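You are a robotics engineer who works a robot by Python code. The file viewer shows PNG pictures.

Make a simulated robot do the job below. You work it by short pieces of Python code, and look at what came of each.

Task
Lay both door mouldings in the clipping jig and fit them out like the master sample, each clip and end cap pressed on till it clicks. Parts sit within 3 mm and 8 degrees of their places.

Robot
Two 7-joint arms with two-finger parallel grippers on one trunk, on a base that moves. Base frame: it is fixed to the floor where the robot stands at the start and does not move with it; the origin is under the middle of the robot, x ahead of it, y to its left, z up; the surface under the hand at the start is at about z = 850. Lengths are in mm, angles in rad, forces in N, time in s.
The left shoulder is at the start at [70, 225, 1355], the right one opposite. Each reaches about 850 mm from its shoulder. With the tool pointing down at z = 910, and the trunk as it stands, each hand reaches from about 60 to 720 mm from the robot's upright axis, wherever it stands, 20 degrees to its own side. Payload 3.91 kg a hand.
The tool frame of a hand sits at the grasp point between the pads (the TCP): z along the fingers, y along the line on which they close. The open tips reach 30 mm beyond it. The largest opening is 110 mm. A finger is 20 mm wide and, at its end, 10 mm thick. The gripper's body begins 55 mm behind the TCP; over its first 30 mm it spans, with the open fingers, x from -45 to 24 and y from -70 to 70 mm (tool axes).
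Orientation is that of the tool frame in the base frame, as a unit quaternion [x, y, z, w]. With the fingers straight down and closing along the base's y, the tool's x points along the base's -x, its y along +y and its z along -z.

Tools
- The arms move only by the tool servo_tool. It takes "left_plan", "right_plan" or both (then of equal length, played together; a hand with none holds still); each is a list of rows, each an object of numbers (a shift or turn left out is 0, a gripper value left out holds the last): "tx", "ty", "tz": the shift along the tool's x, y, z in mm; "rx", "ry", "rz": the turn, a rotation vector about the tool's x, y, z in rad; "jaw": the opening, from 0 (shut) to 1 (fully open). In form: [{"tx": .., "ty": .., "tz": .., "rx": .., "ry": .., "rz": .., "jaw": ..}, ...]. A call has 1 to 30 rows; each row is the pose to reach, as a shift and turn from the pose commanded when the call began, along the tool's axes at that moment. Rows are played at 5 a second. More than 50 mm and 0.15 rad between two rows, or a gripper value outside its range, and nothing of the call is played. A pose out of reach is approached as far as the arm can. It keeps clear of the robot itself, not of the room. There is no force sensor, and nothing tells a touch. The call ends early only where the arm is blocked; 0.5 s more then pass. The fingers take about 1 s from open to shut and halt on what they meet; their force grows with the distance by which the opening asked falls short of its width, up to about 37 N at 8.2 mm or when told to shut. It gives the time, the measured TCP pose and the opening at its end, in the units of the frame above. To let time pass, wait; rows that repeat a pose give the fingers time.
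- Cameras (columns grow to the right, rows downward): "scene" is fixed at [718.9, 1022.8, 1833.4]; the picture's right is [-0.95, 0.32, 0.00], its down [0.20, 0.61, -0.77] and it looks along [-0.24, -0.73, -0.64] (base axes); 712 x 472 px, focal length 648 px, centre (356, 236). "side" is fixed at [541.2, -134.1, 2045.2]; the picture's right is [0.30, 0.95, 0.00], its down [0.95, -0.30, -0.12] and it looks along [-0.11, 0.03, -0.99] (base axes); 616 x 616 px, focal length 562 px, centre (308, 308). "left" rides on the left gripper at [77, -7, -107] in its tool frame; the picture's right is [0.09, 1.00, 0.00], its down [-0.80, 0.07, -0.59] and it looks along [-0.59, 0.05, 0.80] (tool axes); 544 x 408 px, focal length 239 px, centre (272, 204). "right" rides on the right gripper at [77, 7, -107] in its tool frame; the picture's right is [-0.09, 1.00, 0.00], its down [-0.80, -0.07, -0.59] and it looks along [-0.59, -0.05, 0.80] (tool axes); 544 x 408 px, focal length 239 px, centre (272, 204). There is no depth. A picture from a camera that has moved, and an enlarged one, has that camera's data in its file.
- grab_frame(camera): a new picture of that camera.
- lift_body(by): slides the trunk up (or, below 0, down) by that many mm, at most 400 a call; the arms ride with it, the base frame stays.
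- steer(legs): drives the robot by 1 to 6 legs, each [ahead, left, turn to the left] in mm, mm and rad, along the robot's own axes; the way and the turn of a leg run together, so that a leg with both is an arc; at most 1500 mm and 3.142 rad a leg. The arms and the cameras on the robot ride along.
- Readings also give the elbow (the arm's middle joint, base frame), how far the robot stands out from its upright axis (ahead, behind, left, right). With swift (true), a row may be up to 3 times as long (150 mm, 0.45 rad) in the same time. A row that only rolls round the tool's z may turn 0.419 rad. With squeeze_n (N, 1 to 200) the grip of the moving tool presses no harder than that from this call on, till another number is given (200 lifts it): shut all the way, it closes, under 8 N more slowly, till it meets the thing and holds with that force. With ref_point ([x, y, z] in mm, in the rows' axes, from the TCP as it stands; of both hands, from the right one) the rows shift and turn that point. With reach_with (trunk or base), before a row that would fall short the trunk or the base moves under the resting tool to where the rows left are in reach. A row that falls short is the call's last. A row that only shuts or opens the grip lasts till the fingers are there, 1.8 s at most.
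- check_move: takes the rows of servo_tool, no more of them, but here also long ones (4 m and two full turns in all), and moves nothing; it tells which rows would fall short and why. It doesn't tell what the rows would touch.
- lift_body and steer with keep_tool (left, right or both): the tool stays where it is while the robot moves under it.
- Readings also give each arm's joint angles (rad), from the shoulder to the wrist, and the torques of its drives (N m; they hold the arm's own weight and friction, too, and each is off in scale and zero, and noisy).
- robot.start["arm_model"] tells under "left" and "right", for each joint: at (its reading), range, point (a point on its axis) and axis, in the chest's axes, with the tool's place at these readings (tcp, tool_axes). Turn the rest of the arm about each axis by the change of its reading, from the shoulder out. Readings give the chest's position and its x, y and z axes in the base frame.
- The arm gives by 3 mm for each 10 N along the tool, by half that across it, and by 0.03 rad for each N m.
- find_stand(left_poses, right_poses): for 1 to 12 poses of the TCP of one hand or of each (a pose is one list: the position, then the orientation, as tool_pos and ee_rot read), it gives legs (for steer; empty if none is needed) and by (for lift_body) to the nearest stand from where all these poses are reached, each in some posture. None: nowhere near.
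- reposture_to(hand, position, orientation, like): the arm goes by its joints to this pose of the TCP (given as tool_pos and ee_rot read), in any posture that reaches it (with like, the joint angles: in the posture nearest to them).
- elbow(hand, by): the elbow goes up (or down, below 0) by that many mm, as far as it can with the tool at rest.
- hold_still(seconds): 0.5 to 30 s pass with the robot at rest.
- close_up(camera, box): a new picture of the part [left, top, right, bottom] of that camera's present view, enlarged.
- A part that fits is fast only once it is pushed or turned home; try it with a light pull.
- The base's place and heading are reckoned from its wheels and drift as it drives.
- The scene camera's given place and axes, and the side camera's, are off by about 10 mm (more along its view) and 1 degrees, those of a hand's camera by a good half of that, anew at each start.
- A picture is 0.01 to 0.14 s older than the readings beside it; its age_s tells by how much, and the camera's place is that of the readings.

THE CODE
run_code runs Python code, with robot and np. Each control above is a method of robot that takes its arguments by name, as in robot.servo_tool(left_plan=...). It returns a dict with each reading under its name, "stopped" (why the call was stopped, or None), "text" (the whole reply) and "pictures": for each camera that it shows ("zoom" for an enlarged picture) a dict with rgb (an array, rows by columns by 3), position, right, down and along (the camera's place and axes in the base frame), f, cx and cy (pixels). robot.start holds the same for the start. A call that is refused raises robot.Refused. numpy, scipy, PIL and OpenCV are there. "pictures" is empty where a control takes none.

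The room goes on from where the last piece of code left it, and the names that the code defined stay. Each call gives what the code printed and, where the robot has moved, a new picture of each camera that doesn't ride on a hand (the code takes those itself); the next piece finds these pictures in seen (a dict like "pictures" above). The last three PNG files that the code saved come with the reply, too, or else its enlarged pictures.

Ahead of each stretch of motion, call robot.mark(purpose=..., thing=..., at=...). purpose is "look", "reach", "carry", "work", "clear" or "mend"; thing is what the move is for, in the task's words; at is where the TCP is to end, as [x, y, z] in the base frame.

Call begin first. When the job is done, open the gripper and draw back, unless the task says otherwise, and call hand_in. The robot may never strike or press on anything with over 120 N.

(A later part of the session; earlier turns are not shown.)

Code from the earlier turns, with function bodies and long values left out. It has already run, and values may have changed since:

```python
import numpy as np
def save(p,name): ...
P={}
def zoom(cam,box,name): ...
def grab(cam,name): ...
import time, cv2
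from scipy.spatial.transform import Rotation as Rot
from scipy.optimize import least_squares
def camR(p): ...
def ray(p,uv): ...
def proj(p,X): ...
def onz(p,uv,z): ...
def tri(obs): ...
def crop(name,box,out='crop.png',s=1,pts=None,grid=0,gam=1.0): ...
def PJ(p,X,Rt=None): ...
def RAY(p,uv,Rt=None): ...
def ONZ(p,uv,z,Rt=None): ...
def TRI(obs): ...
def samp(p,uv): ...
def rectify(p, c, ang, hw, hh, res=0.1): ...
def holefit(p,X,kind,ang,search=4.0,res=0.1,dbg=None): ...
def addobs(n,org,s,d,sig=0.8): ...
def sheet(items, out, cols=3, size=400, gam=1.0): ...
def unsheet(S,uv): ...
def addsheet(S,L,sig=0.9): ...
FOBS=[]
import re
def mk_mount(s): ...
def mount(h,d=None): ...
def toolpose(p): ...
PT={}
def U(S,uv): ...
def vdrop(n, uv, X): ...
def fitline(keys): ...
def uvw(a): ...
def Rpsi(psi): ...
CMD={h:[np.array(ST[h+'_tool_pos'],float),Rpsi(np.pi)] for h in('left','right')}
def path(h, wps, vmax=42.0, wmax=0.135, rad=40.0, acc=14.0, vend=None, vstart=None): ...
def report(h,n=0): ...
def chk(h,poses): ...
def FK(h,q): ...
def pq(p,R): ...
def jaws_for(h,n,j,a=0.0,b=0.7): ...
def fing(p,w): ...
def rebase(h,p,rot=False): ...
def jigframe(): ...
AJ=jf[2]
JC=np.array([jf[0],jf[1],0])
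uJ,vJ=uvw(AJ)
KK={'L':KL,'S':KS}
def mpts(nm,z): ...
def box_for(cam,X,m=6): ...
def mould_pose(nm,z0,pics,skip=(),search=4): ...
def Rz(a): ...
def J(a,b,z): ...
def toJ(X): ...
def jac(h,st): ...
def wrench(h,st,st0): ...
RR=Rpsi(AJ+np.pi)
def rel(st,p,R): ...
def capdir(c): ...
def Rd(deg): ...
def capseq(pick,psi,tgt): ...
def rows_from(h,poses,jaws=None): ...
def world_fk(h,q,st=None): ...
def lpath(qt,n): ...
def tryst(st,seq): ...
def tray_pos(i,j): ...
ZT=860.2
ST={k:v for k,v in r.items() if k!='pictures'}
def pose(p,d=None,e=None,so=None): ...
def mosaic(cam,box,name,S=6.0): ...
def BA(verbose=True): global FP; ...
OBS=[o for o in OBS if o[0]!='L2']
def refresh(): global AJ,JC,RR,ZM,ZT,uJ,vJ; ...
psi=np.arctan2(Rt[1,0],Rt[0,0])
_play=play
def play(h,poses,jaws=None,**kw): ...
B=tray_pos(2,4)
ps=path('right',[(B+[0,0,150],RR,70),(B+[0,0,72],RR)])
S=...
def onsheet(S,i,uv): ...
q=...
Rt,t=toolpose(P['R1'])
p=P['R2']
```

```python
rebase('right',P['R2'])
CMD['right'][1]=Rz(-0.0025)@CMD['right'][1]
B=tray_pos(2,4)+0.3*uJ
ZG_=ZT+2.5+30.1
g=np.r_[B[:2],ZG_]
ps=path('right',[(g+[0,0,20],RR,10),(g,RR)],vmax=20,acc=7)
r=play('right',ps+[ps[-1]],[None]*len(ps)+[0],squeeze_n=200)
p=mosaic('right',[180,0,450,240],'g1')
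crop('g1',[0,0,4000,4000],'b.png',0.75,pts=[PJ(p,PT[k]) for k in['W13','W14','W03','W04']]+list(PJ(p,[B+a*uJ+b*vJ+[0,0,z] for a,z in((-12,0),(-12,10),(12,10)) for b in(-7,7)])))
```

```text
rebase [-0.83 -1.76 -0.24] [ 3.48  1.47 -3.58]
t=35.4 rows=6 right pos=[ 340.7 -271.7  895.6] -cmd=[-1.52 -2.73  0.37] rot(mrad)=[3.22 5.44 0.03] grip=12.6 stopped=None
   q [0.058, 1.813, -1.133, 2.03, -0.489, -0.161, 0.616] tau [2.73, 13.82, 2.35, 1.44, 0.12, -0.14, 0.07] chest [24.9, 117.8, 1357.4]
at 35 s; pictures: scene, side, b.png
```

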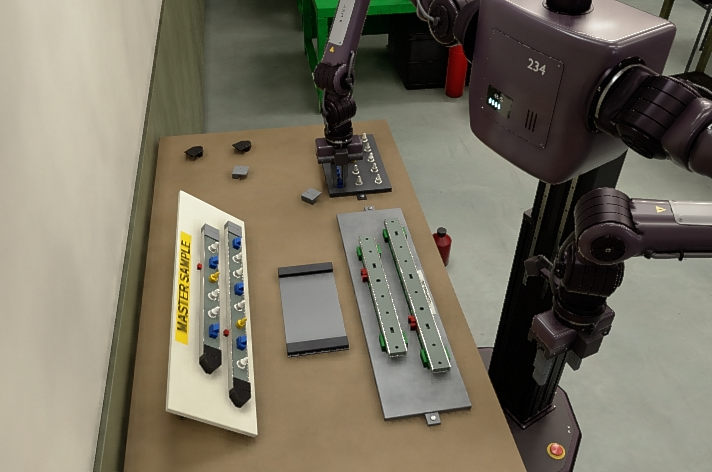

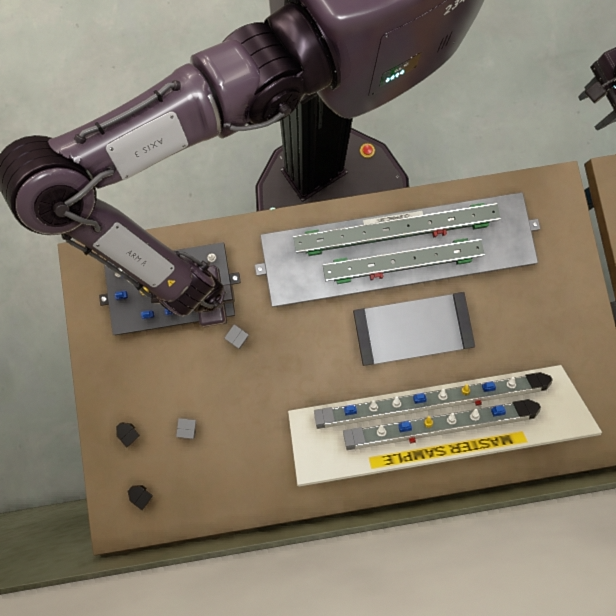

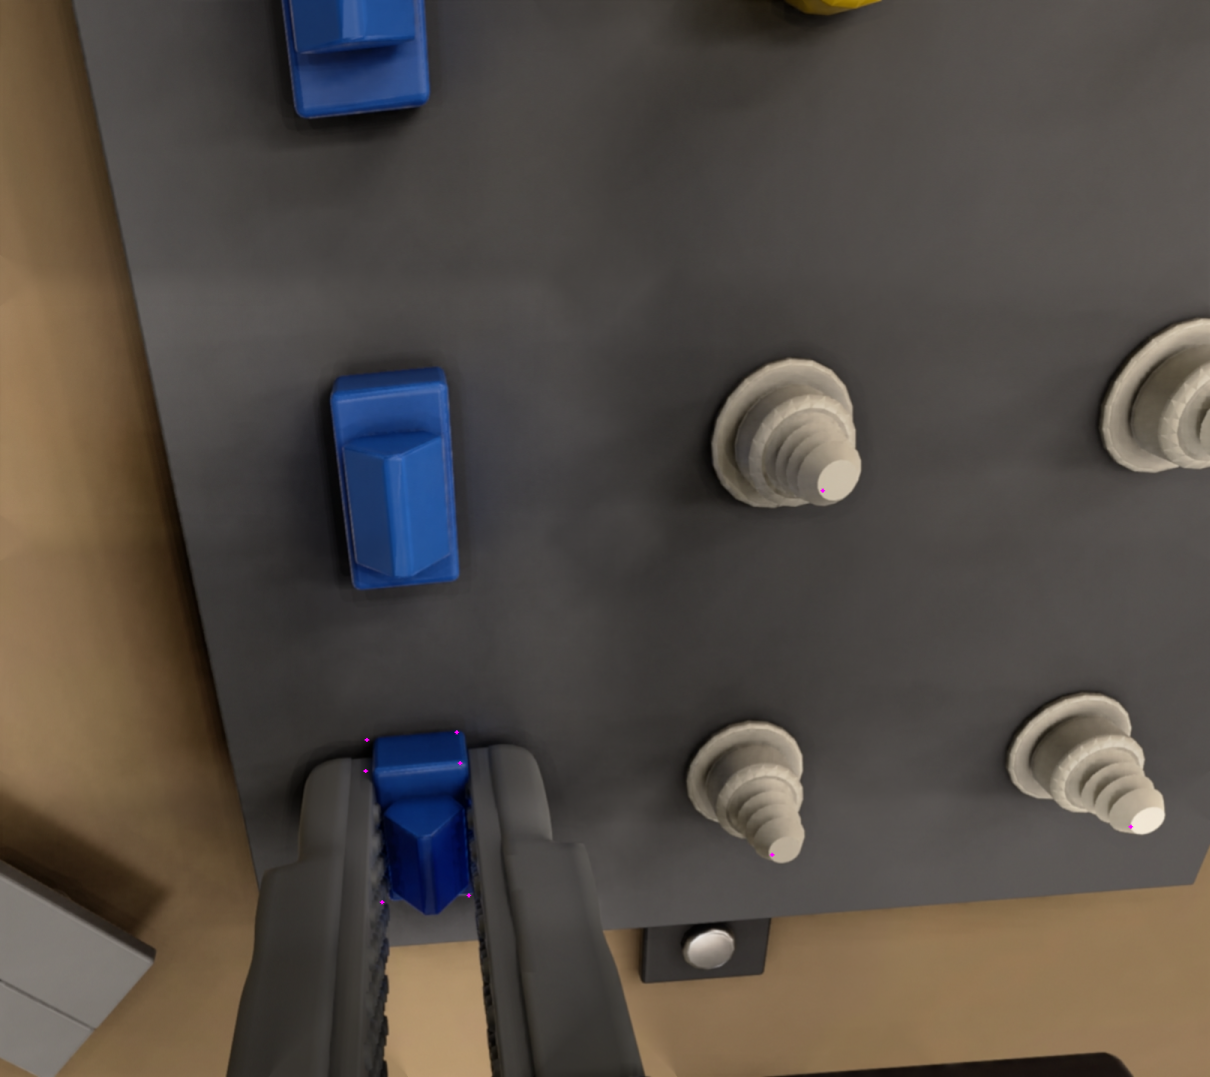

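```python
TH=np.linspace(0,2*np.pi,48,endpoint=False)
def rev(prof): return np.vstack([np.stack([r*np.cos(TH),r*np.sin(TH),np.full(len(TH),z)],1) for r,z in prof])
def rbox(hx,hy,z0,z1,r):
    d=[(a*(hx-r*(k!=0)),b*(hy-r*(k!=1)),(z1-r*(k!=2)) if c>0 else (z0+r*(k!=2))) for a in(-1,1) for b in(-1,1) for c in(-1,1) for k in range(3)]
    q=r*0.3;d+=[(a*(hx-(r if k==0 else q)),b*(hy-(r if k==1 else q)),(z1-(r if k==2 else q)) if c>0 else (z0+(r if k==2 else q))) for a in(-1,1) for b in(-1,1) for c in(-1,1) for k in range(3)]
    return np.array(d)
def shape(kind,s):
    if kind=='w': return [rev([(s[0],0.2),(s[0],s[1])]),rev([(s[2],1),(s[2],s[3]-1),(s[2]-1,s[3])]),rev([(s[4],11),(s[4],s[5]),(s[6],s[7])])]
    if kind=='y': return [rev([(s[0]-.6,0),(s[0],.8),(s[0],s[1]-1),(s[0]-1,s[1])]),rev([(s[2],s[1]),(s[2],s[3]),(s[4],s[5])])]
    if kind=='b': return [rbox(s[0],s[1],0,s[2],1.0),np.array([(a*s[3],b,z) for a in(-1,1) for b,z in((-.4,s[4]),(.4,s[4]),(s[5],s[6]),(-s[5],s[6]),(2,s[2]),(-2,s[2]))])]
SHP={'w':np.array([9,1.2,6.5,10,4.1,19,2.3,23.4]),'y':np.array([8,10,3.9,21,1.9,26.1]),'b':np.array([12,7,10,7,22.4,6,15.5])}
def score(kind,c):
    c=c.astype(np.float32);R,G,B=c[...,0],c[...,1],c[...,2]
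    if kind=='w': return (R+G+B)/3
    if kind=='y': return 255*((R+G)/2-B)/(R+G+B+30)*2
    if kind=='b': return 255*(B-R)/(R+G+B+20)*1.5
    if kind=='g': return (B-0.6*R)*2
    if kind=='k': return -(R+G+B)/3
def place(z):
    # z: x,y,z,yaw,pitch(about the part's y),roll
    return Rz(z[3])@Rot.from_rotvec([z[5],z[4],0]).as_matrix(),np.asarray(z[:3])
def outline(p,pieces,Rt=None,step=5):
    uv=[PJ(p,X,Rt) for X in pieces];H=[cv2.convexHull(u.astype(np.float32),returnPoints=False).ravel() for u in uv];out=[]
    for k,(u,h) in enumerate(zip(uv,H)):
        c=u[h].mean(0);acc=0
        for a,b in zip(h,np.roll(h,-1)):
            d=u[b]-u[a];L=np.linalg.norm(d)
            if L<1e-6: continue
            n=np.array([d[1],-d[0]])/L
            if n@(u[a]-c)<0: n=-n
            while acc<L:
                t=acc/L;q=u[a]+t*d;acc+=step
                if all(cv2.pointPolygonTest(uv[j][H[j]].astype(np.float32),(float(q[0]),float(q[1])),True)<-2 for j in range(len(uv)) if j!=k): out.append((k,a,b,t,q[0],q[1],n[0],n[1]))
            acc-=L
    return np.array(out)
def edges(p,kind,O,w,thr=2.0,mask=None):
    ts=np.arange(-w-3,w+3.01,0.5);q=O[:,4:6];n=O[:,6:8];tg=np.stack([-n[:,1],n[:,0]],1)
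    pts=q[:,None]+ts[None,:,None]*n[:,None]
    v=np.mean([score(kind,samp(p,pts+o*tg[:,None])) for o in(-1.5,0,1.5)],0)
    from scipy.ndimage import gaussian_filter1d
    g=-gaussian_filter1d(v,2.0,axis=1,order=1)[:,6:-6]*2;t2=ts[6:-6]
    i=np.clip(g.argmax(1),1,g.shape[1]-2);ar=np.arange(len(i));a,b,c=g[ar,i-1],g[ar,i],g[ar,i+1]
    off=t2[i]+0.5*np.clip((a-c)/(2*(a-2*b+c)-1e-9),-1,1)
    Hh,W=p['rgb'].shape[:2]
    ok=(b>thr)&(b>=a)&(b>=c)&(q[:,0]>w+4)&(q[:,0]<W-w-4)&(q[:,1]>w+4)&(q[:,1]<Hh-w-4)
    if mask is not None: ok&=mask(O)
    return O[ok],q[ok]+off[ok,None]*n[ok]
def ores(p,pieces,O,F,Rt=None):
    X=np.zeros((len(O),3))
    for k,Pk in enumerate(pieces):
        m=O[:,0]==k;a=O[m,1].astype(int);b=O[m,2].astype(int);t=O[m,3:4];X[m]=Pk[a]*(1-t)+Pk[b]*t
    return ((PJ(p,X,Rt)-F)*O[:,6:8]).sum(1)
def pcs(kind,z,s=None):
    R,t=place(z);return [X@R.T+t for X in shape(kind,SHP[kind] if s is None else s)]
TRAY={(0,j):'w' for j in range(5)};TRAY.update({(1,0):'b',(1,1):'y',(1,2):'y',(1,3):'w',(1,4):'w'});TRAY.update({(2,j):'b' for j in range(1,5)})
CP={k:np.r_[tray_pos(*k),AJ,0,0] for k in TRAY}
views={k:[n for n in('mR','mS','mC','R1','R2')] for k in TRAY}
views[(0,0)]=['mR','mC'];views[(0,1)]=['mR','mC']
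for kind in 'wyb':
    ks=[k for k in TRAY if TRAY[k]==kind];s0=SHP[kind].copy()
    for w in(6,4,3):
        data=[]
        for i,k in enumerate(ks):
            for n in views[k]:
                O=outline(P[n],pcs(kind,CP[k]),step=4 if n=='R2' else 3)
                O,F=edges(P[n],kind,O,w*(1.5 if n=='R2' else 0.7))
                if len(O)>10: data.append((i,n,O,F,pose(P[n])))
        ns=len(s0)
        def f(x):
            pc=[pcs(kind,np.r_[x[ns+2*i:ns+2*i+2],ZT,AJ,0,0],x[:ns]) for i in range(len(ks))]
            return np.concatenate([ores(P[n],pc[i],O,F,Rt) for i,n,O,F,Rt in data]+[(x[:ns]-s0)*2])
        s=least_squares(f,np.r_[SHP[kind],np.ravel([CP[k][:2] for k in ks])],loss='soft_l1',f_scale=0.7)
        SHP[kind]=s.x[:ns]
        for i,k in enumerate(ks): CP[k][:2]=s.x[ns+2*i:ns+2*i+2]
    print(kind,SHP[kind],'med res',np.median(abs(s.fun)),{k:np.round([(CP[k][:3]-tray_pos(*k))@uJ,(CP[k][:3]-tray_pos(*k))@vJ],2).tolist() for k in ks})
pts=np.vstack([outline(P['R2'],pcs(TRAY[k],CP[k]),step=9)[:,4:6] for k in TRAY if k[1]>=2])
crop('R2',[450,0,1700,1100],'b.png',1,pts=pts-[0,0])
```

```text
w [ 8.79  2.29  6.38 11.07  3.72 19.72  2.   23.3 ] med res 0.638353909370924 {(0, 0): [0.04, -0.06], (0, 1): [0.07, -0.05], (0, 2): [0.13, -0.13], (0, 3): [0.13, -0.3], (0, 4): [0.23, -0.29], (1, 3): [0.12, -0.22], (1, 4): [0.28, -0.23]}
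y [ 7.95 11.79  3.87 20.99  2.48 26.67] med res 0.4838730839050692 {(1, 1): [-0.05, -0.1], (1, 2): [0.06, -0.09]}
b [11.92  6.91 12.1   6.83 22.69  6.21 15.49] med res 0.4802886664463984 {(1, 0): [-0.02, -0.11], (2, 1): [-0.05, -0.15], (2, 2): [0.2, -0.34], (2, 3): [-0.01, -0.33], (2, 4): [0.0, -0.27]}
at 35 s; pictures: b.png
```

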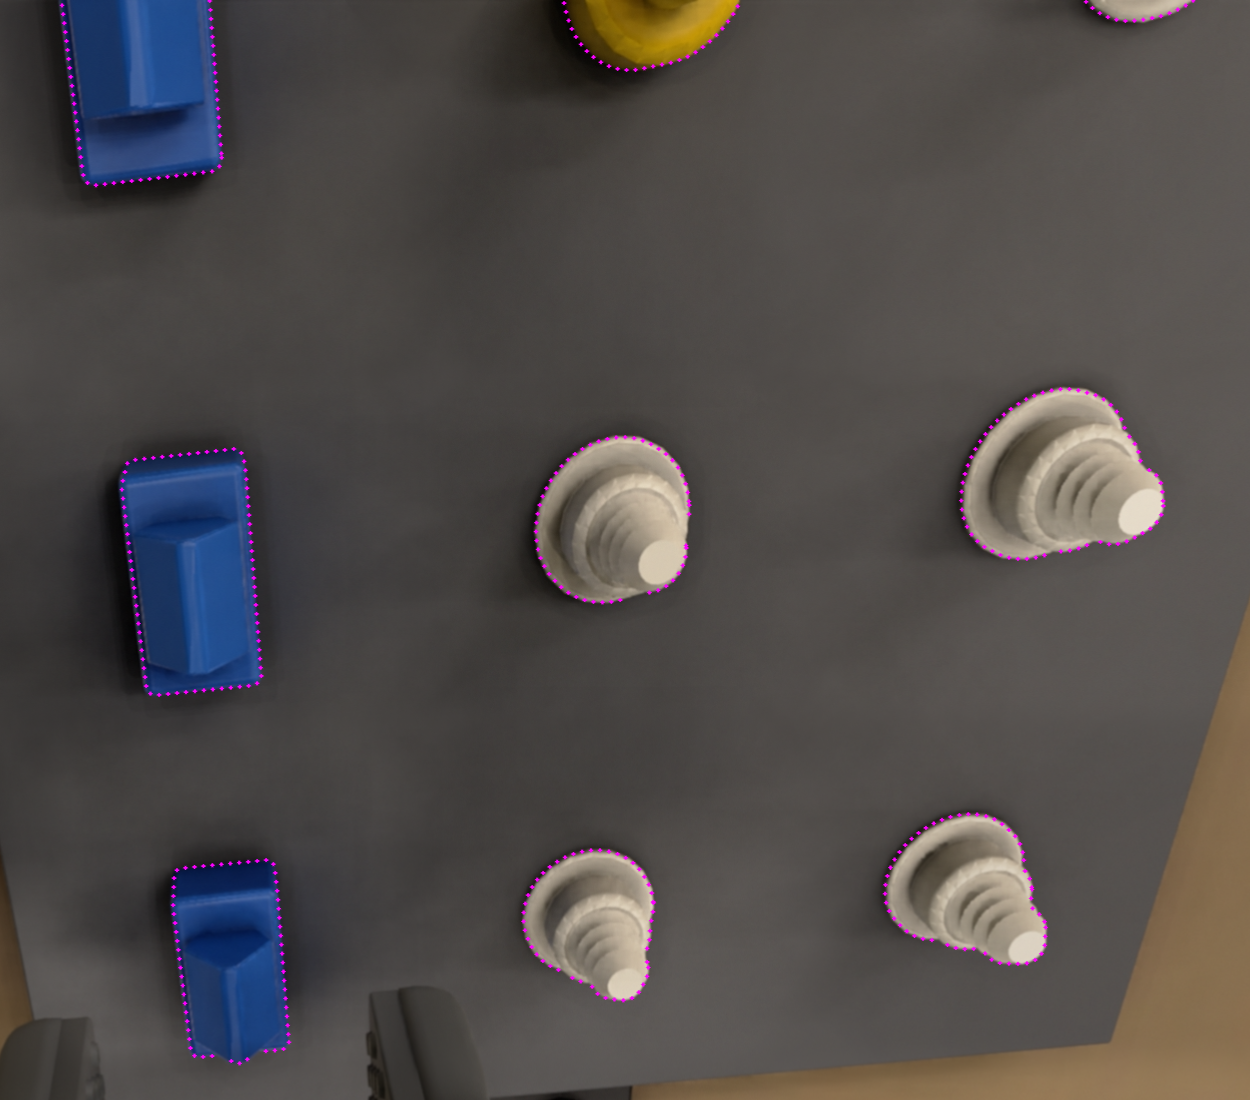

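```python
def e_cmd(p,h='right'):
    # the e that would put the tool at the commanded place
    e0=np.zeros(6);R,t=pose(p,e=e0);Rm,tm=mount(p['cam']);Rt=R@Rm.T
    return np.r_[CMD[h][0]-(t-Rt@tm),0,0,0]
def tool_e(p,e):
    R,t=pose(p,e=e);Rm,tm=mount(p['cam']);Rt=R@Rm.T;return Rt,t-Rt@tm
def prior(p,e,h='right',sc=0.7):
    Rt,t=tool_e(p,e)
    return np.r_[e[:3]/1.3,e[3:]/0.0022,(t-CMD[h][0])/sc,Rot.from_matrix(Rt@CMD[h][1].T).as_rotvec()/0.005]
def inview(p,X,m=10):
    R,t=pose(p);q=PJ(p,X);H,W=p['rgb'].shape[:2];return ((X-t)@R[:,2]>20)&(q[...,0]>m)&(q[...,0]<W-m)&(q[...,1]>m)&(q[...,1]<H-m)
def free(p,q,w=None):
    # picture points not hidden by the gripper (right camera)
    w=ST['right_grip_width'] if w is None else w
    Mt=mount('right');m=np.ones(len(q),bool)
    polys=[[(x,s*y,z) for x in(-12,12) for y,z in((w/2,31),(w/2+11,31),(w/2+16,5),(w/2+22,-55),(w/2,-55))] for s in(-1,1)]+[[(x,y,-54) for x in(26,-45) for y in(-75,75)]]
    for X in polys:
        hl=cv2.convexHull(PJ(p,np.array(X,float),Mt).astype(np.float32))
        m&=np.array([cv2.pointPolygonTest(hl,(float(a),float(b)),True)<-6 for a,b in q])
    return m
def loc_tray(p,skip=(),verbose=True):
    e=0.7*e_cmd(p)
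    for w in(16,7,4):
        p['e']=e;data=[]
        for k in TRAY:
            if k in skip or not inview(p,CP[k][:3],-60): continue
            pc=pcs(TRAY[k],CP[k]);O=outline(p,pc,step=8);O,F=edges(p,TRAY[k],O,w,mask=lambda O:free(p,O[:,4:6]))
            if len(O)>10: data.append((k,pc,O,F))
        s=least_squares(lambda e:np.concatenate([ores(p,pc,O,F,pose(p,e=e))/3 for k,pc,O,F in data]+[prior(p,e)]),e,loss='soft_l1',f_scale=1.0,x_scale=[1,1,1,.003,.003,.003]);e=s.x
    p['e']=e;Rt,t=toolpose(p)
    if verbose: print('tray fix',[k for k,*_ in data],'res px %.2f'%(3*np.median(abs(s.fun[:-12]))) if data else '','e',e[:3],e[3:]*1000,'true-cmd',t-CMD['right'][0],Rot.from_matrix(Rt@CMD['right'][1].T).as_rotvec()*1000)
    return Rt,t
def handmask(p,kind):
    Mt=mount('right');w=ST['right_grip_width']
    def m(O):
        ok=np.ones(len(O),bool)
        for s in(-1,1):
            X=np.array([(x,s*y,z) for x in(-10.5,10.5) for y,z in((w/2,30.6),(w/2+11,30.6),(w/2+22,-55),(w/2,-55))])
            hl=cv2.convexHull(PJ(p,X,Mt).astype(np.float32));ok&=np.array([cv2.pointPolygonTest(hl,(float(a),float(b)),True)<-5 for a,b in O[:,4:6]])
        return ok
    return m
def fit_clip(p,kind,z0,sig,ws=(14,6,4),hand=True):
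    z=np.array(z0,float);z0=z.copy();sig=np.array(sig)
    for w in ws:
        O=outline(p,pcs(kind,z),step=3);O,F=edges(p,kind,O,w,thr=1.5,mask=handmask(p,kind) if hand else None)
        s=least_squares(lambda z:np.r_[ores(p,pcs(kind,z),O,F)/2,(z-z0)/sig],z,loss='soft_l1',f_scale=0.7,x_scale=[1,1,1,.02,.02,.02]);z=s.x
    return z,O,F,2*np.median(abs(s.fun[:-6]))
def to_tool(p,z):
    Rt,t=toolpose(p);R,c=place(z);return Rt.T@R,Rt.T@(c-t)
def from_tool(p,H):
    Rt,t=toolpose(p);R=Rt@H[0];c=t+Rt@H[1];yaw=np.arctan2(R[1,0],R[0,0]);r=Rot.from_matrix(Rz(-yaw)@R).as_rotvec()
    return np.r_[c,yaw+r[2],r[1],r[0]]
def showfit(p,z,kind,F,out,h=170,size=500):
    c=PJ(p,z[:3]+[0,0,8]);crop(p,[c[0]-h,c[1]-h,c[0]+h,c[1]+h],out,size/2/h,pts=outline(p,pcs(kind,z),step=9)[:,4:6],gam=0.75)
p=P['g1'];loc_tray(p,skip=[(2,4)])
z,O,F,res=fit_clip(p,'b',CP[(2,4)],[2,2,0.1,.01,.02,.01]);print((z[:3]-CP[(2,4)][:3]),z[3:]-[AJ,0,0],len(O),res)
HAND=to_tool(p,z);print('in hand',HAND[1],'up axis',HAND[0][:,2])
showfit(p,z,'b',F,'a.png')
```

```text
tray fix [(0, 3), (0, 4), (1, 3), (1, 4), (2, 2), (2, 3)] res px 0.97 e [ 0.74  1.17 -1.14] [ 0.3  -5.45 -0.7 ] true-cmd [0.32 0.15 0.44] [1.5  0.58 6.85]
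[ 0.52  0.34 -0.02] [-0.   -0.01 -0.  ] 74 0.37807334728199143
in hand [ 0.13  0.07 33.05] up axis [ 0.01  0.   -1.  ]
at 35 s; pictures: a.png
```

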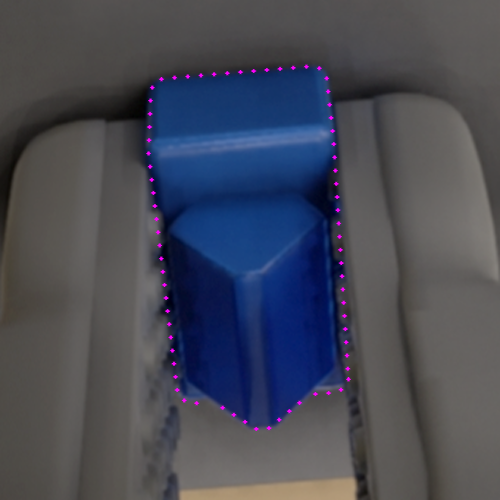

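```python
def hole(nm,i): return PT[f'J{nm}{i}'].copy()
Ht=hole('S',6)
robot.mark(purpose='carry',thing='blue clip',at=[float(Ht[0]),float(Ht[1]),float(ZM+33)])
g=CMD['right'][0].copy()
T=Ht-RR@HAND[1]+[0,0,15]
ps=path('right',[(np.r_[g[:2],962],None,45),(np.r_[T[:2],962],RR,24),(T,RR)],vmax=45,acc=11)
print(np.array([p for p,_ in ps]))
r=play('right',ps)
p=mosaic('right',[180,0,450,240],'h1')
crop('h1',[0,0,4000,4000],'b.png',0.75,pts=[PJ(p,hole('S',i)) for i in(4,5,6)]+[PJ(p,hole('L',i)) for i in(5,6,7)])
c=mosaic('scene',box_for('scene',np.array([Ht+[0,0,15]]),30),'c1');crop('c1',[150,30,560,380],'a.png',2.5)
```

```text
[[ 342.22 -268.97  901.58]
 [ 342.22 -268.95  918.78]
 [ 342.86 -261.94  945.57]
 [ 345.96 -228.38  961.89]
 [ 350.06 -183.83  962.  ]
 [ 354.17 -139.28  962.  ]
 [ 358.28  -94.72  962.  ]
 [ 362.39  -50.16  962.  ]
 [ 366.49   -5.6   962.  ]
 [ 370.6    38.96  962.  ]
 [ 374.71   83.51  962.  ]
 [ 378.82  128.07  962.  ]
 [ 382.92  172.62  962.  ]
 [ 386.5   211.41  962.  ]
 [ 388.96  238.17  956.71]
 [ 389.57  244.77  941.32]
 [ 389.58  244.9   934.96]]
t=40.0 rows=17 right pos=[388.7 240.8 935. ] -cmd=[-0.88 -4.1   0.04] rot(mrad)=[ 1.71  4.14 -1.48] grip=12.6 stopped=None
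   q [1.388, 0.15, -1.885, 1.604, -1.23, -0.192, 1.864] tau [14.26, 0.21, 6.69, 1.99, 0.21, -0.21, 0.04] chest [25.3, 121.2, 1358.0]
at 40 s; pictures: scene, side, b.png, a.png
```

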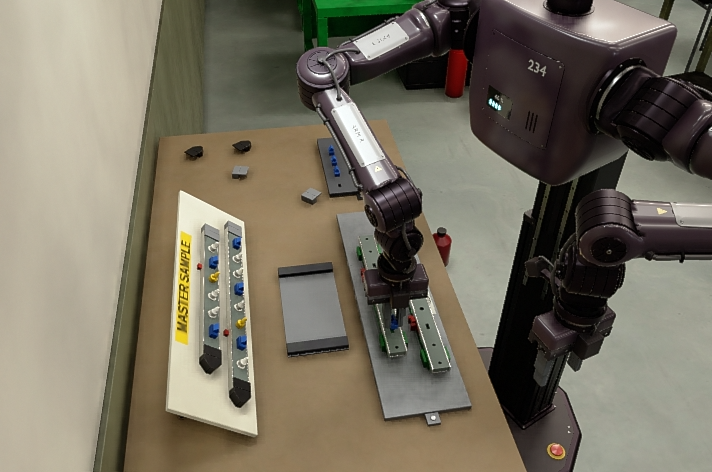

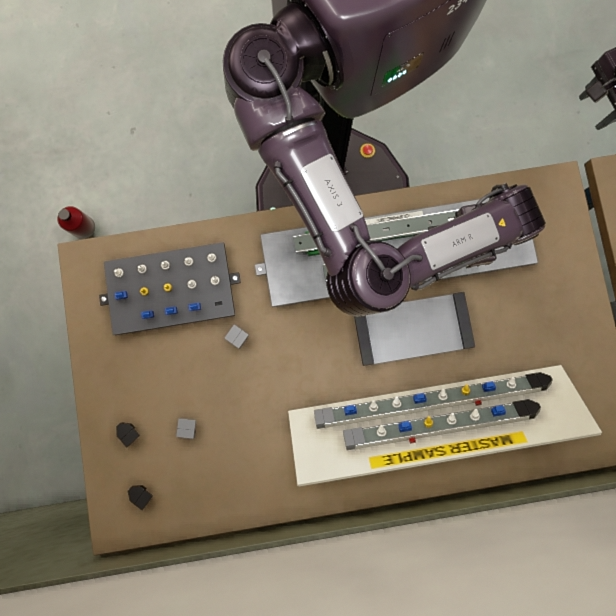

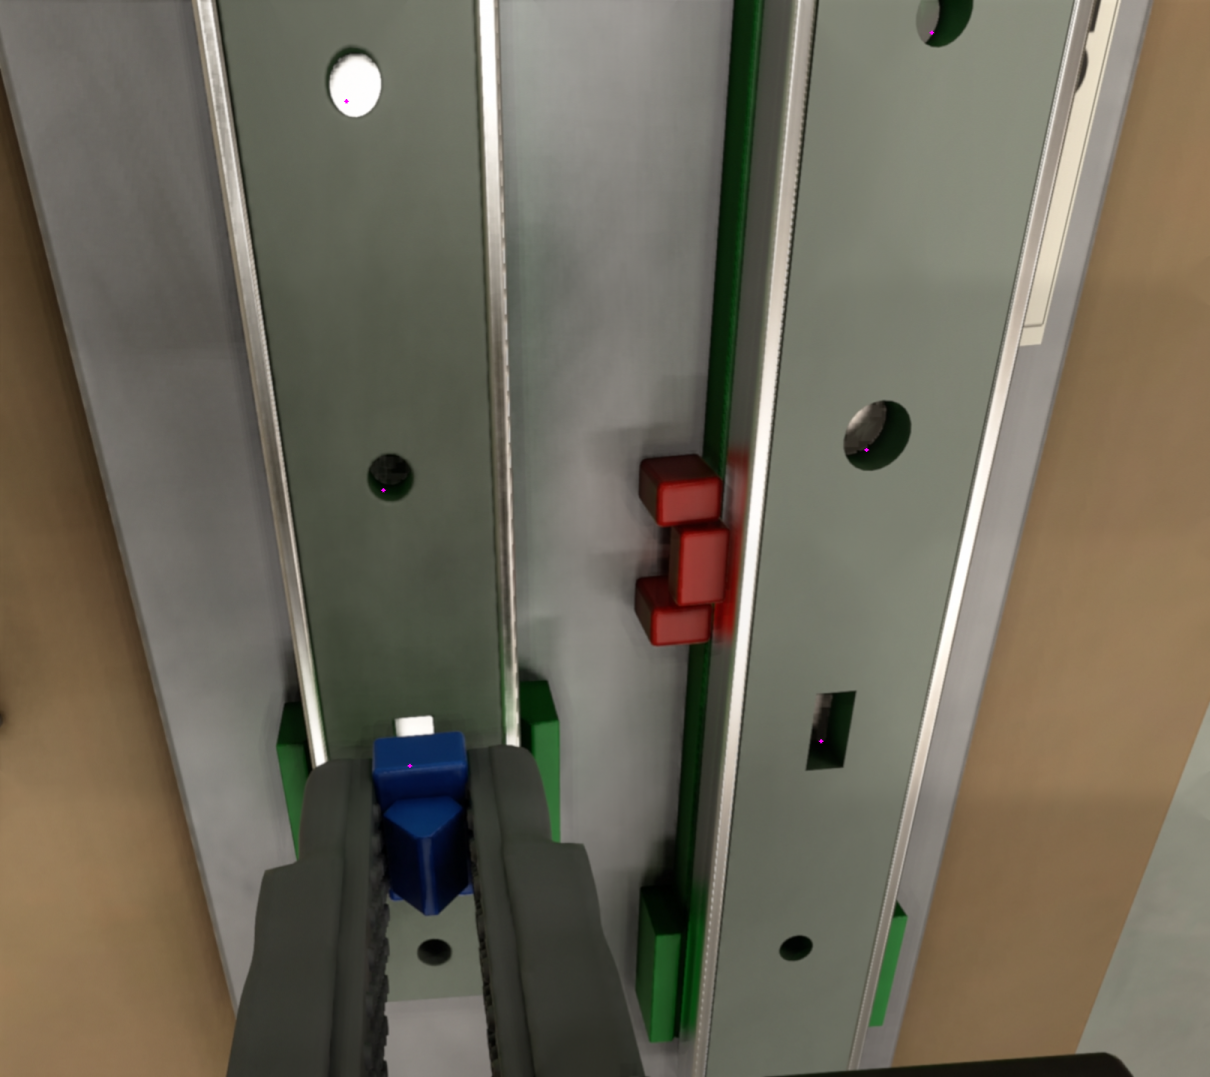

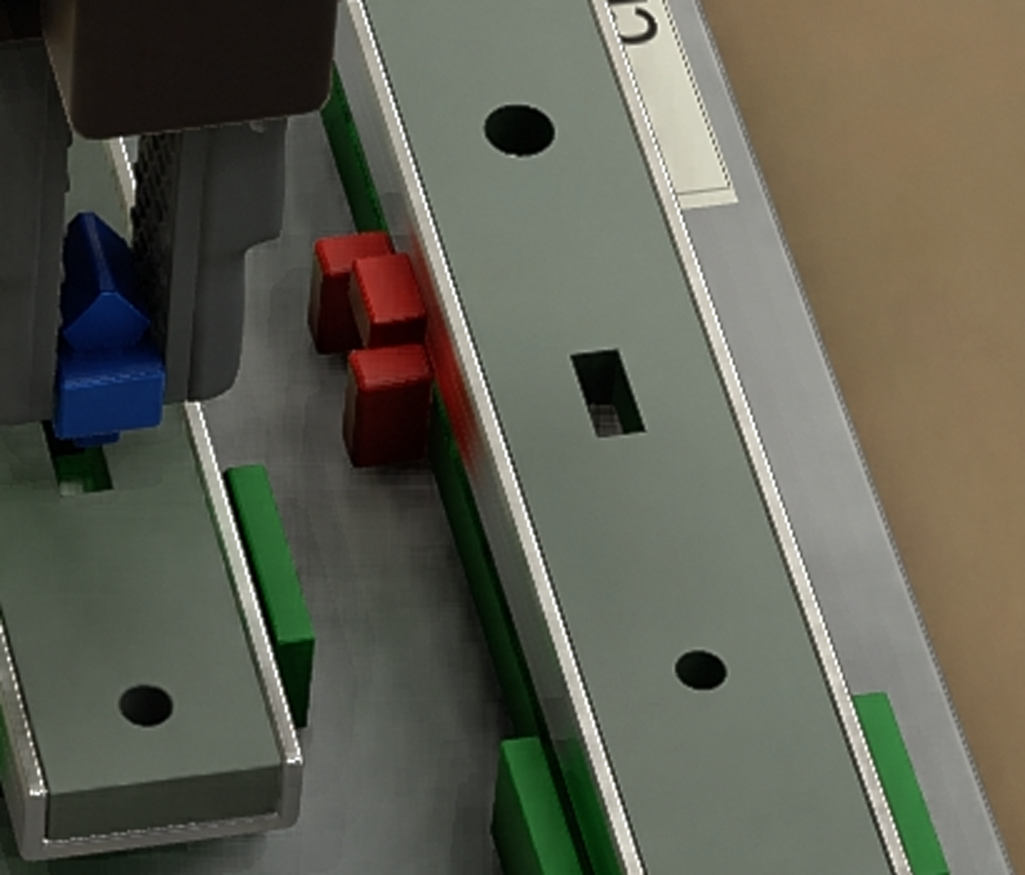

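```python
FILLED={}
def loc_jig(p,nm,skip=(),verbose=True,sc=0.7):
    e=0.7*e_cmd(p);oth='L' if nm=='S' else 'S';x=np.r_[e,0,0]
    for it,sr in enumerate((4,2)):
        p['e']=x[:6];ob=[];ok_=[]
        for m in 'LS':
            for i in range(len(KK[m])):
                X=hole(m,i);kd=KK[m][i]
                if (m,i) in skip: continue
                if not inview(p,X,25): continue
                if (m,i) in FILLED:
                    if kd!='c':
                        pc=pcs(kd,FILLED[(m,i)]);O=outline(p,pc,step=8);O,F=edges(p,kd,O,12 if it==0 else 5,mask=lambda O:free(p,O[:,4:6]))
                        if len(O)>25: ok_.append((m,i,pc,O,F))
                    continue
                hw=8 if kd=='b' else 5
                if not free(p,PJ(p,[X+a*hw*uJ+b*3.5*vJ for a in(-1,1) for b in(-1,1)]),max(ST['right_grip_width']-1,0)).all(): continue
                h=holefit(p,X,kd,AJ,search=sr)
                if h and h['rms']<0.07 and abs(h['dr'])<0.4 and h['n']>0.6 and h['q']>0.35: ob.append((m,i,h['uv']))
        def f(x):
            Rt=pose(p,e=x[:6]);sh=np.r_[x[6:8],0]
            r=[(PJ(p,hole(m,i)+(sh if m==oth else 0),Rt)-uv)/0.6 for m,i,uv in ob]
            r+=[ores(p,[X+(sh if m==oth else 0) for X in pc],O,F,Rt)/6 for m,i,pc,O,F in ok_]
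            return np.concatenate(r+[x[6:8]/0.25,prior(p,x[:6],sc=sc)])
        s=least_squares(f,x,loss='soft_l1',f_scale=1.5,x_scale=[1,1,1,.003,.003,.003,1,1]);x=s.x
    p['e']=x[:6];Rt,t=toolpose(p)
    if verbose: print('jig fix',[f'{m}{i}:{e_:.1f}' for (m,i,_),e_ in zip(ob,0.6*np.linalg.norm(s.fun[:2*len(ob)].reshape(-1,2),axis=1))],[f'{m}{i}' for m,i,*_ in ok_],'other',x[6:8],'e',x[:3],x[3:6]*1000,'true-cmd',t-CMD['right'][0],Rot.from_matrix(Rt@CMD['right'][1].T).as_rotvec()*1000)
    return Rt,t
def peg_off(z,Ht,L=8):
    R,c=place(z);tip=c-L*R[:,2];d=tip-Ht;return np.array([d@uJ,d@vJ,c[2]-Ht[2]])
p=P['h1'];loc_jig(p,'S',skip=[('S',6)])
z0=from_tool(p,HAND)
z,O,F,res=fit_clip(p,'b',z0,[1,1,0.1,.01,.02,.01],ws=(8,4));print('moved in hand',z[:3]-z0[:3],(z[3:]-z0[3:])*1000,res)
print('peg offset (along, across), base height',peg_off(z,Ht),'yaw',(z[3]-AJ)*1000,'tilt',z[4:]*1000)
# cross-check with the scene camera
zc,O,F,res=fit_clip(P['c1'],'b',z,[1,1,0.1,.01,.01,.01],ws=(4,2),hand=False);print('scene',peg_off(zc,Ht),res)
h=holefit(P['c1'],hole('S',7),'c',AJ,2);print(h['X']-hole('S',7))
showfit(P['c1'],z,'b',F,'a.png',h=70,size=700)
```

```text
jig fix ['L6:0.2', 'L7:0.2', 'L8:0.1', 'S4:0.3', 'S5:0.5', 'S7:0.2'] [] other [0.09 0.01] e [ 1.36  1.56 -0.35] [ 0.14 -0.1  -1.92] true-cmd [-1.11 -0.3   0.  ] [0.97 3.15 5.26]
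moved in hand [ 0.15  0.47 -0.  ] [  4.48 -27.98  -2.2 ] 0.7406562203616086
peg offset (along, across), base height [ 0.35 -1.07 15.  ] yaw 2.8553944016480592 tilt [-38.17  -1.86]
scene [ 0.77 -1.06 15.  ] 0.3719131088496944
[-0.    0.06  0.  ]
at 40 s; pictures: a.png
```

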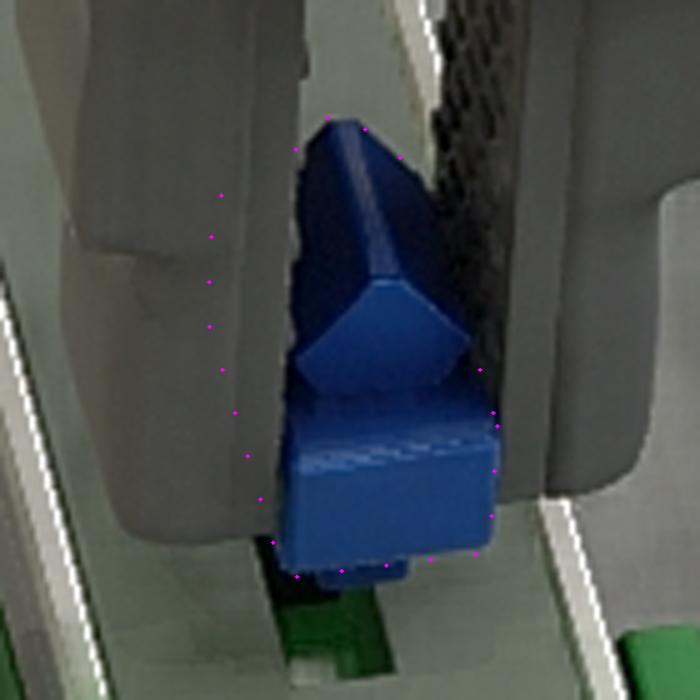

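```python
print(peg_off(z0,Ht))
p0,R0=CMD['right']
d=-0.3*uJ+1.07*vJ
ps=[(p0+d+[0,0,-3],R0),(p0+d+[0,0,-6],R0),(p0+d+[0,0,-9],R0),(p0+d+[0,0,-12],R0)]
r=play('right',ps)
p=mosaic('right',[180,0,450,240],'h2');loc_jig(p,'S',skip=[('S',6)],sc=2)
z1=from_tool(p,HAND);print('peg',peg_off(z1,Ht))
c=mosaic('scene',box_for('scene',np.array([Ht+[0,0,15]]),30),'c1');showfit(c,z1,'b',F,'a.png',h=70,size=600)
```

```text
[-0.35 -1.16 15.  ]
t=41.1 rows=4 right pos=[389.5 240.7 928.4] -cmd=[-1.1  -3.75  5.44] rot(mrad)=[0.2  2.82 0.03] grip=12.6 stopped=None
   q [1.374, 0.145, -1.895, 1.581, -1.218, -0.197, 1.845] tau [11.64, -0.76, 4.23, 1.09, 0.58, -0.28, 0.03] chest [24.8, 119.8, 1356.6]
jig fix ['L6:0.2', 'L7:0.2', 'L8:0.1', 'S4:0.1', 'S5:0.3', 'S7:0.2'] [] other [0.12 0.02] e [ 1.81  1.79 -1.45] [-0.64 -0.43 -0.28] true-cmd [-1.27 -0.88  4.46] [0.36 2.78 5.97]
peg [-1.27 -0.16  7.46]
at 41 s; pictures: scene, side, a.png
```

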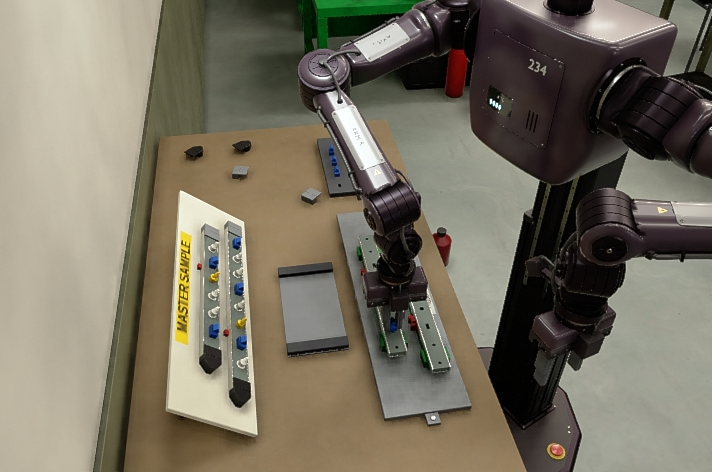

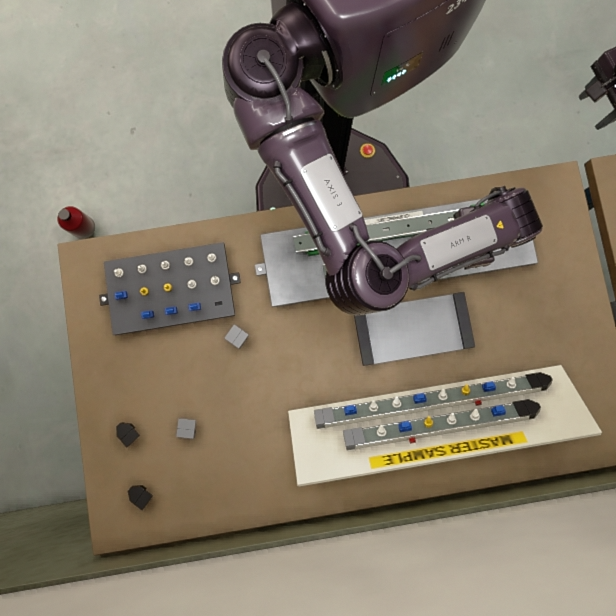

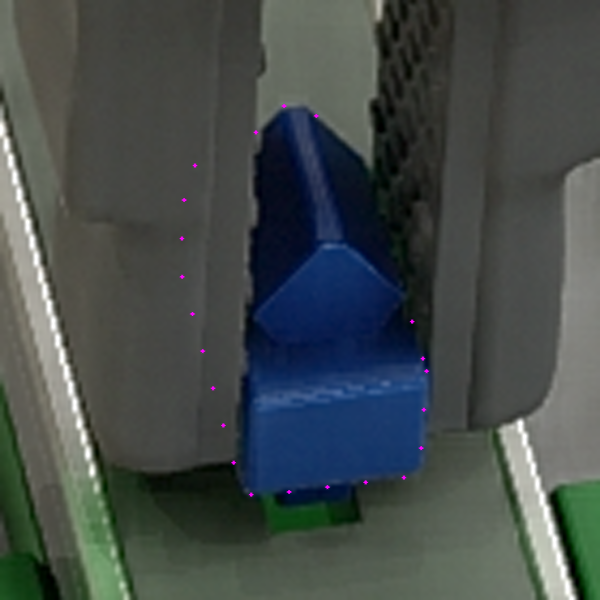

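```python
c=P['c1'];cc=PJ(c,Ht+4*uJ)
S=sheet([('c1',cc,24)],'a.png',1,864,0.5)
print([onsheet(S,0,PJ(c,Ht+a*uJ+b*vJ)) for a in(7.35,) for b in(3.35,-3.35)])
R_,c_=place(z1)
print('base',[onsheet(S,0,PJ(c,c_+R_@[12,b,0])) for b in(-7,7)],'peg',[onsheet(S,0,PJ(c,c_+R_@[7,b,-7.5])) for b in(-3,3)])
print(onsheet(S,0,PJ(c,Ht+uJ))-onsheet(S,0,PJ(c,Ht)),onsheet(S,0,PJ(c,Ht+vJ))-onsheet(S,0,PJ(c,Ht)),onsheet(S,0,PJ(c,Ht+[0,0,1]))-onsheet(S,0,PJ(c,Ht)))
q=PJ(P['h2'],Ht+[0,0,10]);crop('h2',[q[0]-150,q[1]-170,q[0]+150,q[1]+130],'b.png',2.5,gam=0.6)
```

```text
[array([288.52, 595.76]), array([653.96, 549.7 ])]
base [array([153.57, 478.32]), array([921.75, 382.31])] peg [array([297.14, 522.6 ]), array([624.15, 481.69])]
[11.66 41.75] [-54.32   6.81] [  2.48 -36.9 ]
at 41 s; pictures: a.png, b.png
```

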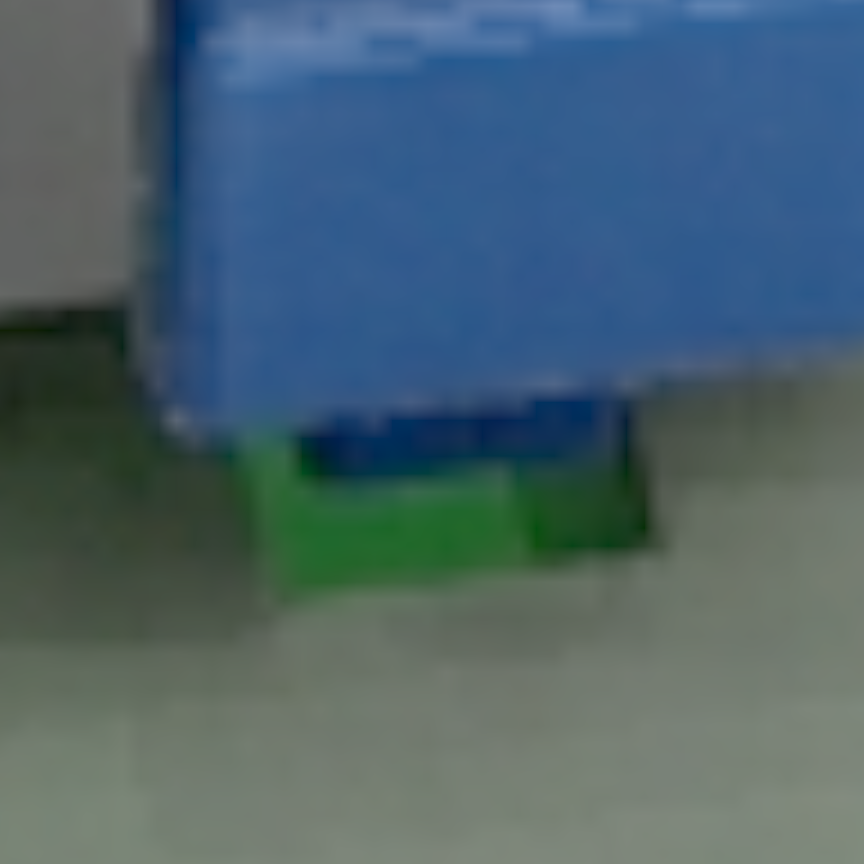

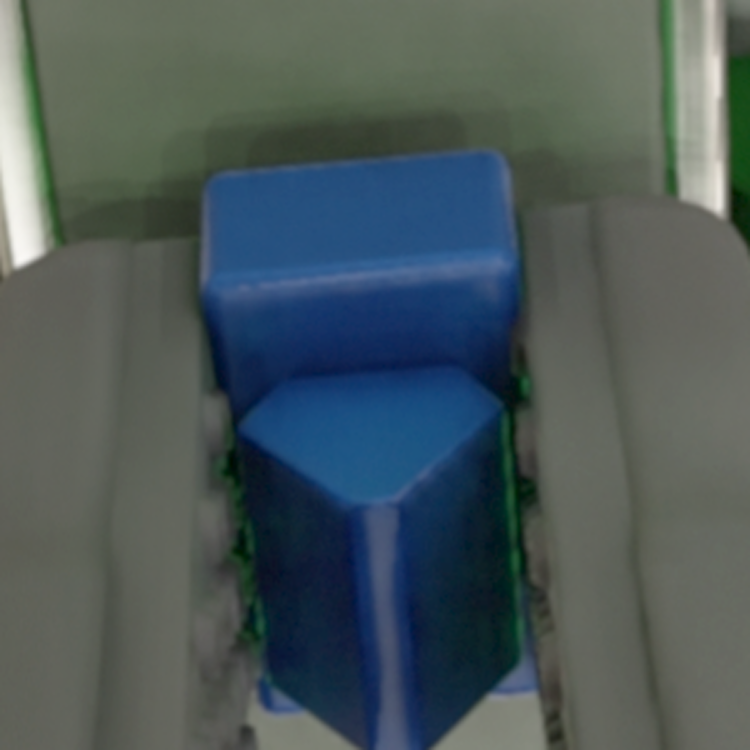

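```python
robot.mark(purpose='work',thing='blue clip',at=[float(Ht[0]),float(Ht[1]),float(ZM+33)])
p0,R0=CMD['right']
d=0.9*uJ+0.1*vJ
ps=[(p0+0.5*d+[0,0,4.0],R0),(p0+d+[0,0,4.0],R0),(p0+d+[0,0,2],R0),(p0+d+[0,0,0],R0)]
r=play('right',ps)
p=mosaic('right',[180,0,450,240],'h2');loc_jig(p,'S',skip=[('S',6)],sc=2)
z1=from_tool(p,HAND);print('peg',peg_off(z1,Ht))
c=mosaic('scene',box_for('scene',np.array([Ht+[0,0,15]]),30),'c1');showfit(c,z1,'b',F,'a.png',h=70,size=600)
```

```text
t=42.1 rows=4 right pos=[390.7 240.4 924.2] -cmd=[-0.13 -4.93  1.24] rot(mrad)=[3.22 5.44 0.03] grip=12.6 stopped=None
   q [1.367, 0.145, -1.899, 1.574, -1.21, -0.202, 1.84] tau [14.56, 0.18, 6.72, 1.55, 0.12, -0.18, 0.03] chest [25.1, 121.5, 1357.4]
jig fix ['L6:0.1', 'L7:0.2', 'L8:0.1', 'S4:0.3', 'S5:0.6', 'S7:0.2'] [] other [ 0.06 -0.01] e [ 1.25  1.39 -0.88] [-0.2  -1.02 -1.06] true-cmd [-0.79 -0.74  0.38] [1.33 4.82 6.02]
peg [-0.14  0.31  3.38]
at 42 s; pictures: scene, side, a.png
```

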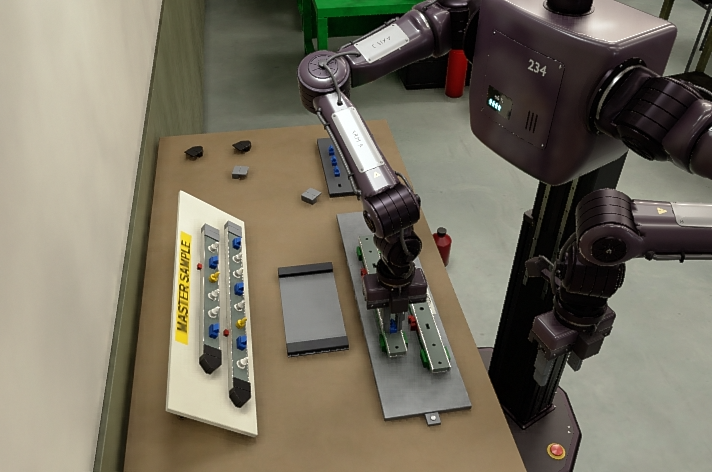

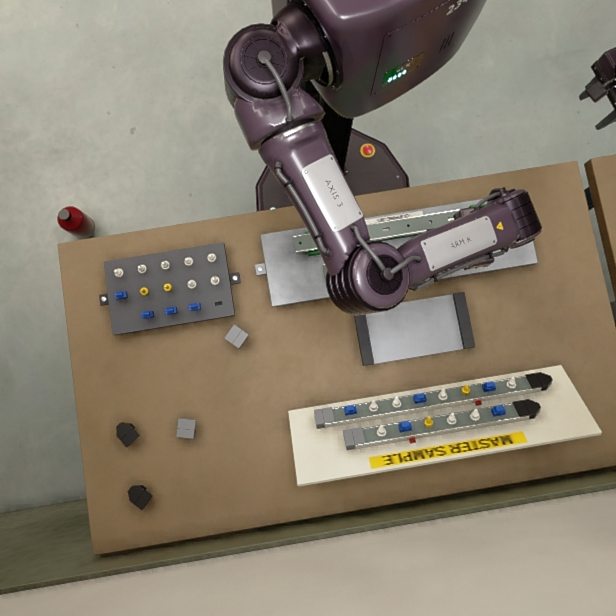

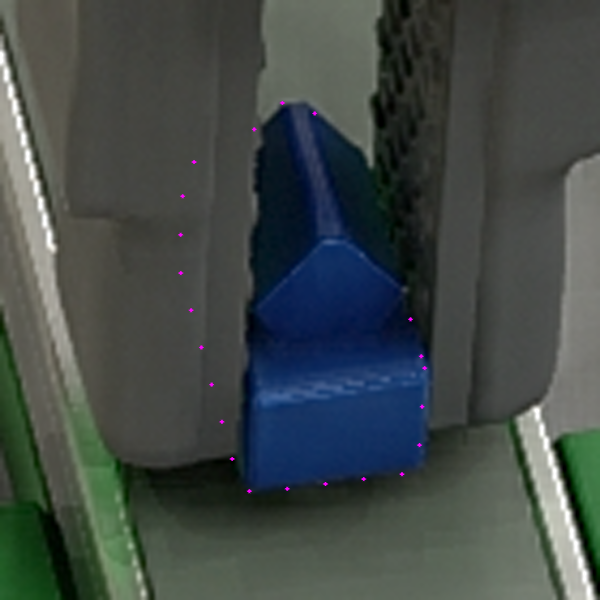

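```python
p0,R0=CMD['right'];STfree=ST
ps=[(p0+[0,0,-3],R0),(p0+[0,0,-6],R0)]
r=play('right',ps)
print('F',wrench('right',ST,STfree)[0])
p=mosaic('right',[180,0,450,240],'h2');loc_jig(p,'S',skip=[('S',6)],sc=3)
z1=from_tool(p,HAND);print('peg',peg_off(z1,Ht))
c=mosaic('scene',box_for('scene',np.array([Ht+[0,0,15]]),30),'c1');showfit(c,z1,'b',F,'a.png',h=70,size=600)
```

```text
t=42.9 rows=2 right pos=[389.8 241.9 919.6] -cmd=[-1.03 -3.43  2.64] rot(mrad)=[4.53 3.93 0.03] grip=12.6 stopped=None
   q [1.358, 0.141, -1.902, 1.564, -1.201, -0.208, 1.831] tau [12.79, -0.67, 5.15, 0.77, 0.33, -0.33, 0.07] chest [24.3, 119.9, 1357.1]
F [-1.72 -4.61  8.08  1.06 -0.19  0.04]
jig fix ['L6:0.2', 'L7:0.3', 'L8:0.0', 'S4:0.1', 'S5:0.4', 'S7:0.3'] [] other [ 0.06 -0.05] e [1.13 1.14 0.35] [0.19 0.04 0.23] true-cmd [-1.16 -0.53  2.75] [3.79 1.6  5.92]
peg [ 0.13  0.04 -0.25]
at 43 s; pictures: scene, side, a.png
```

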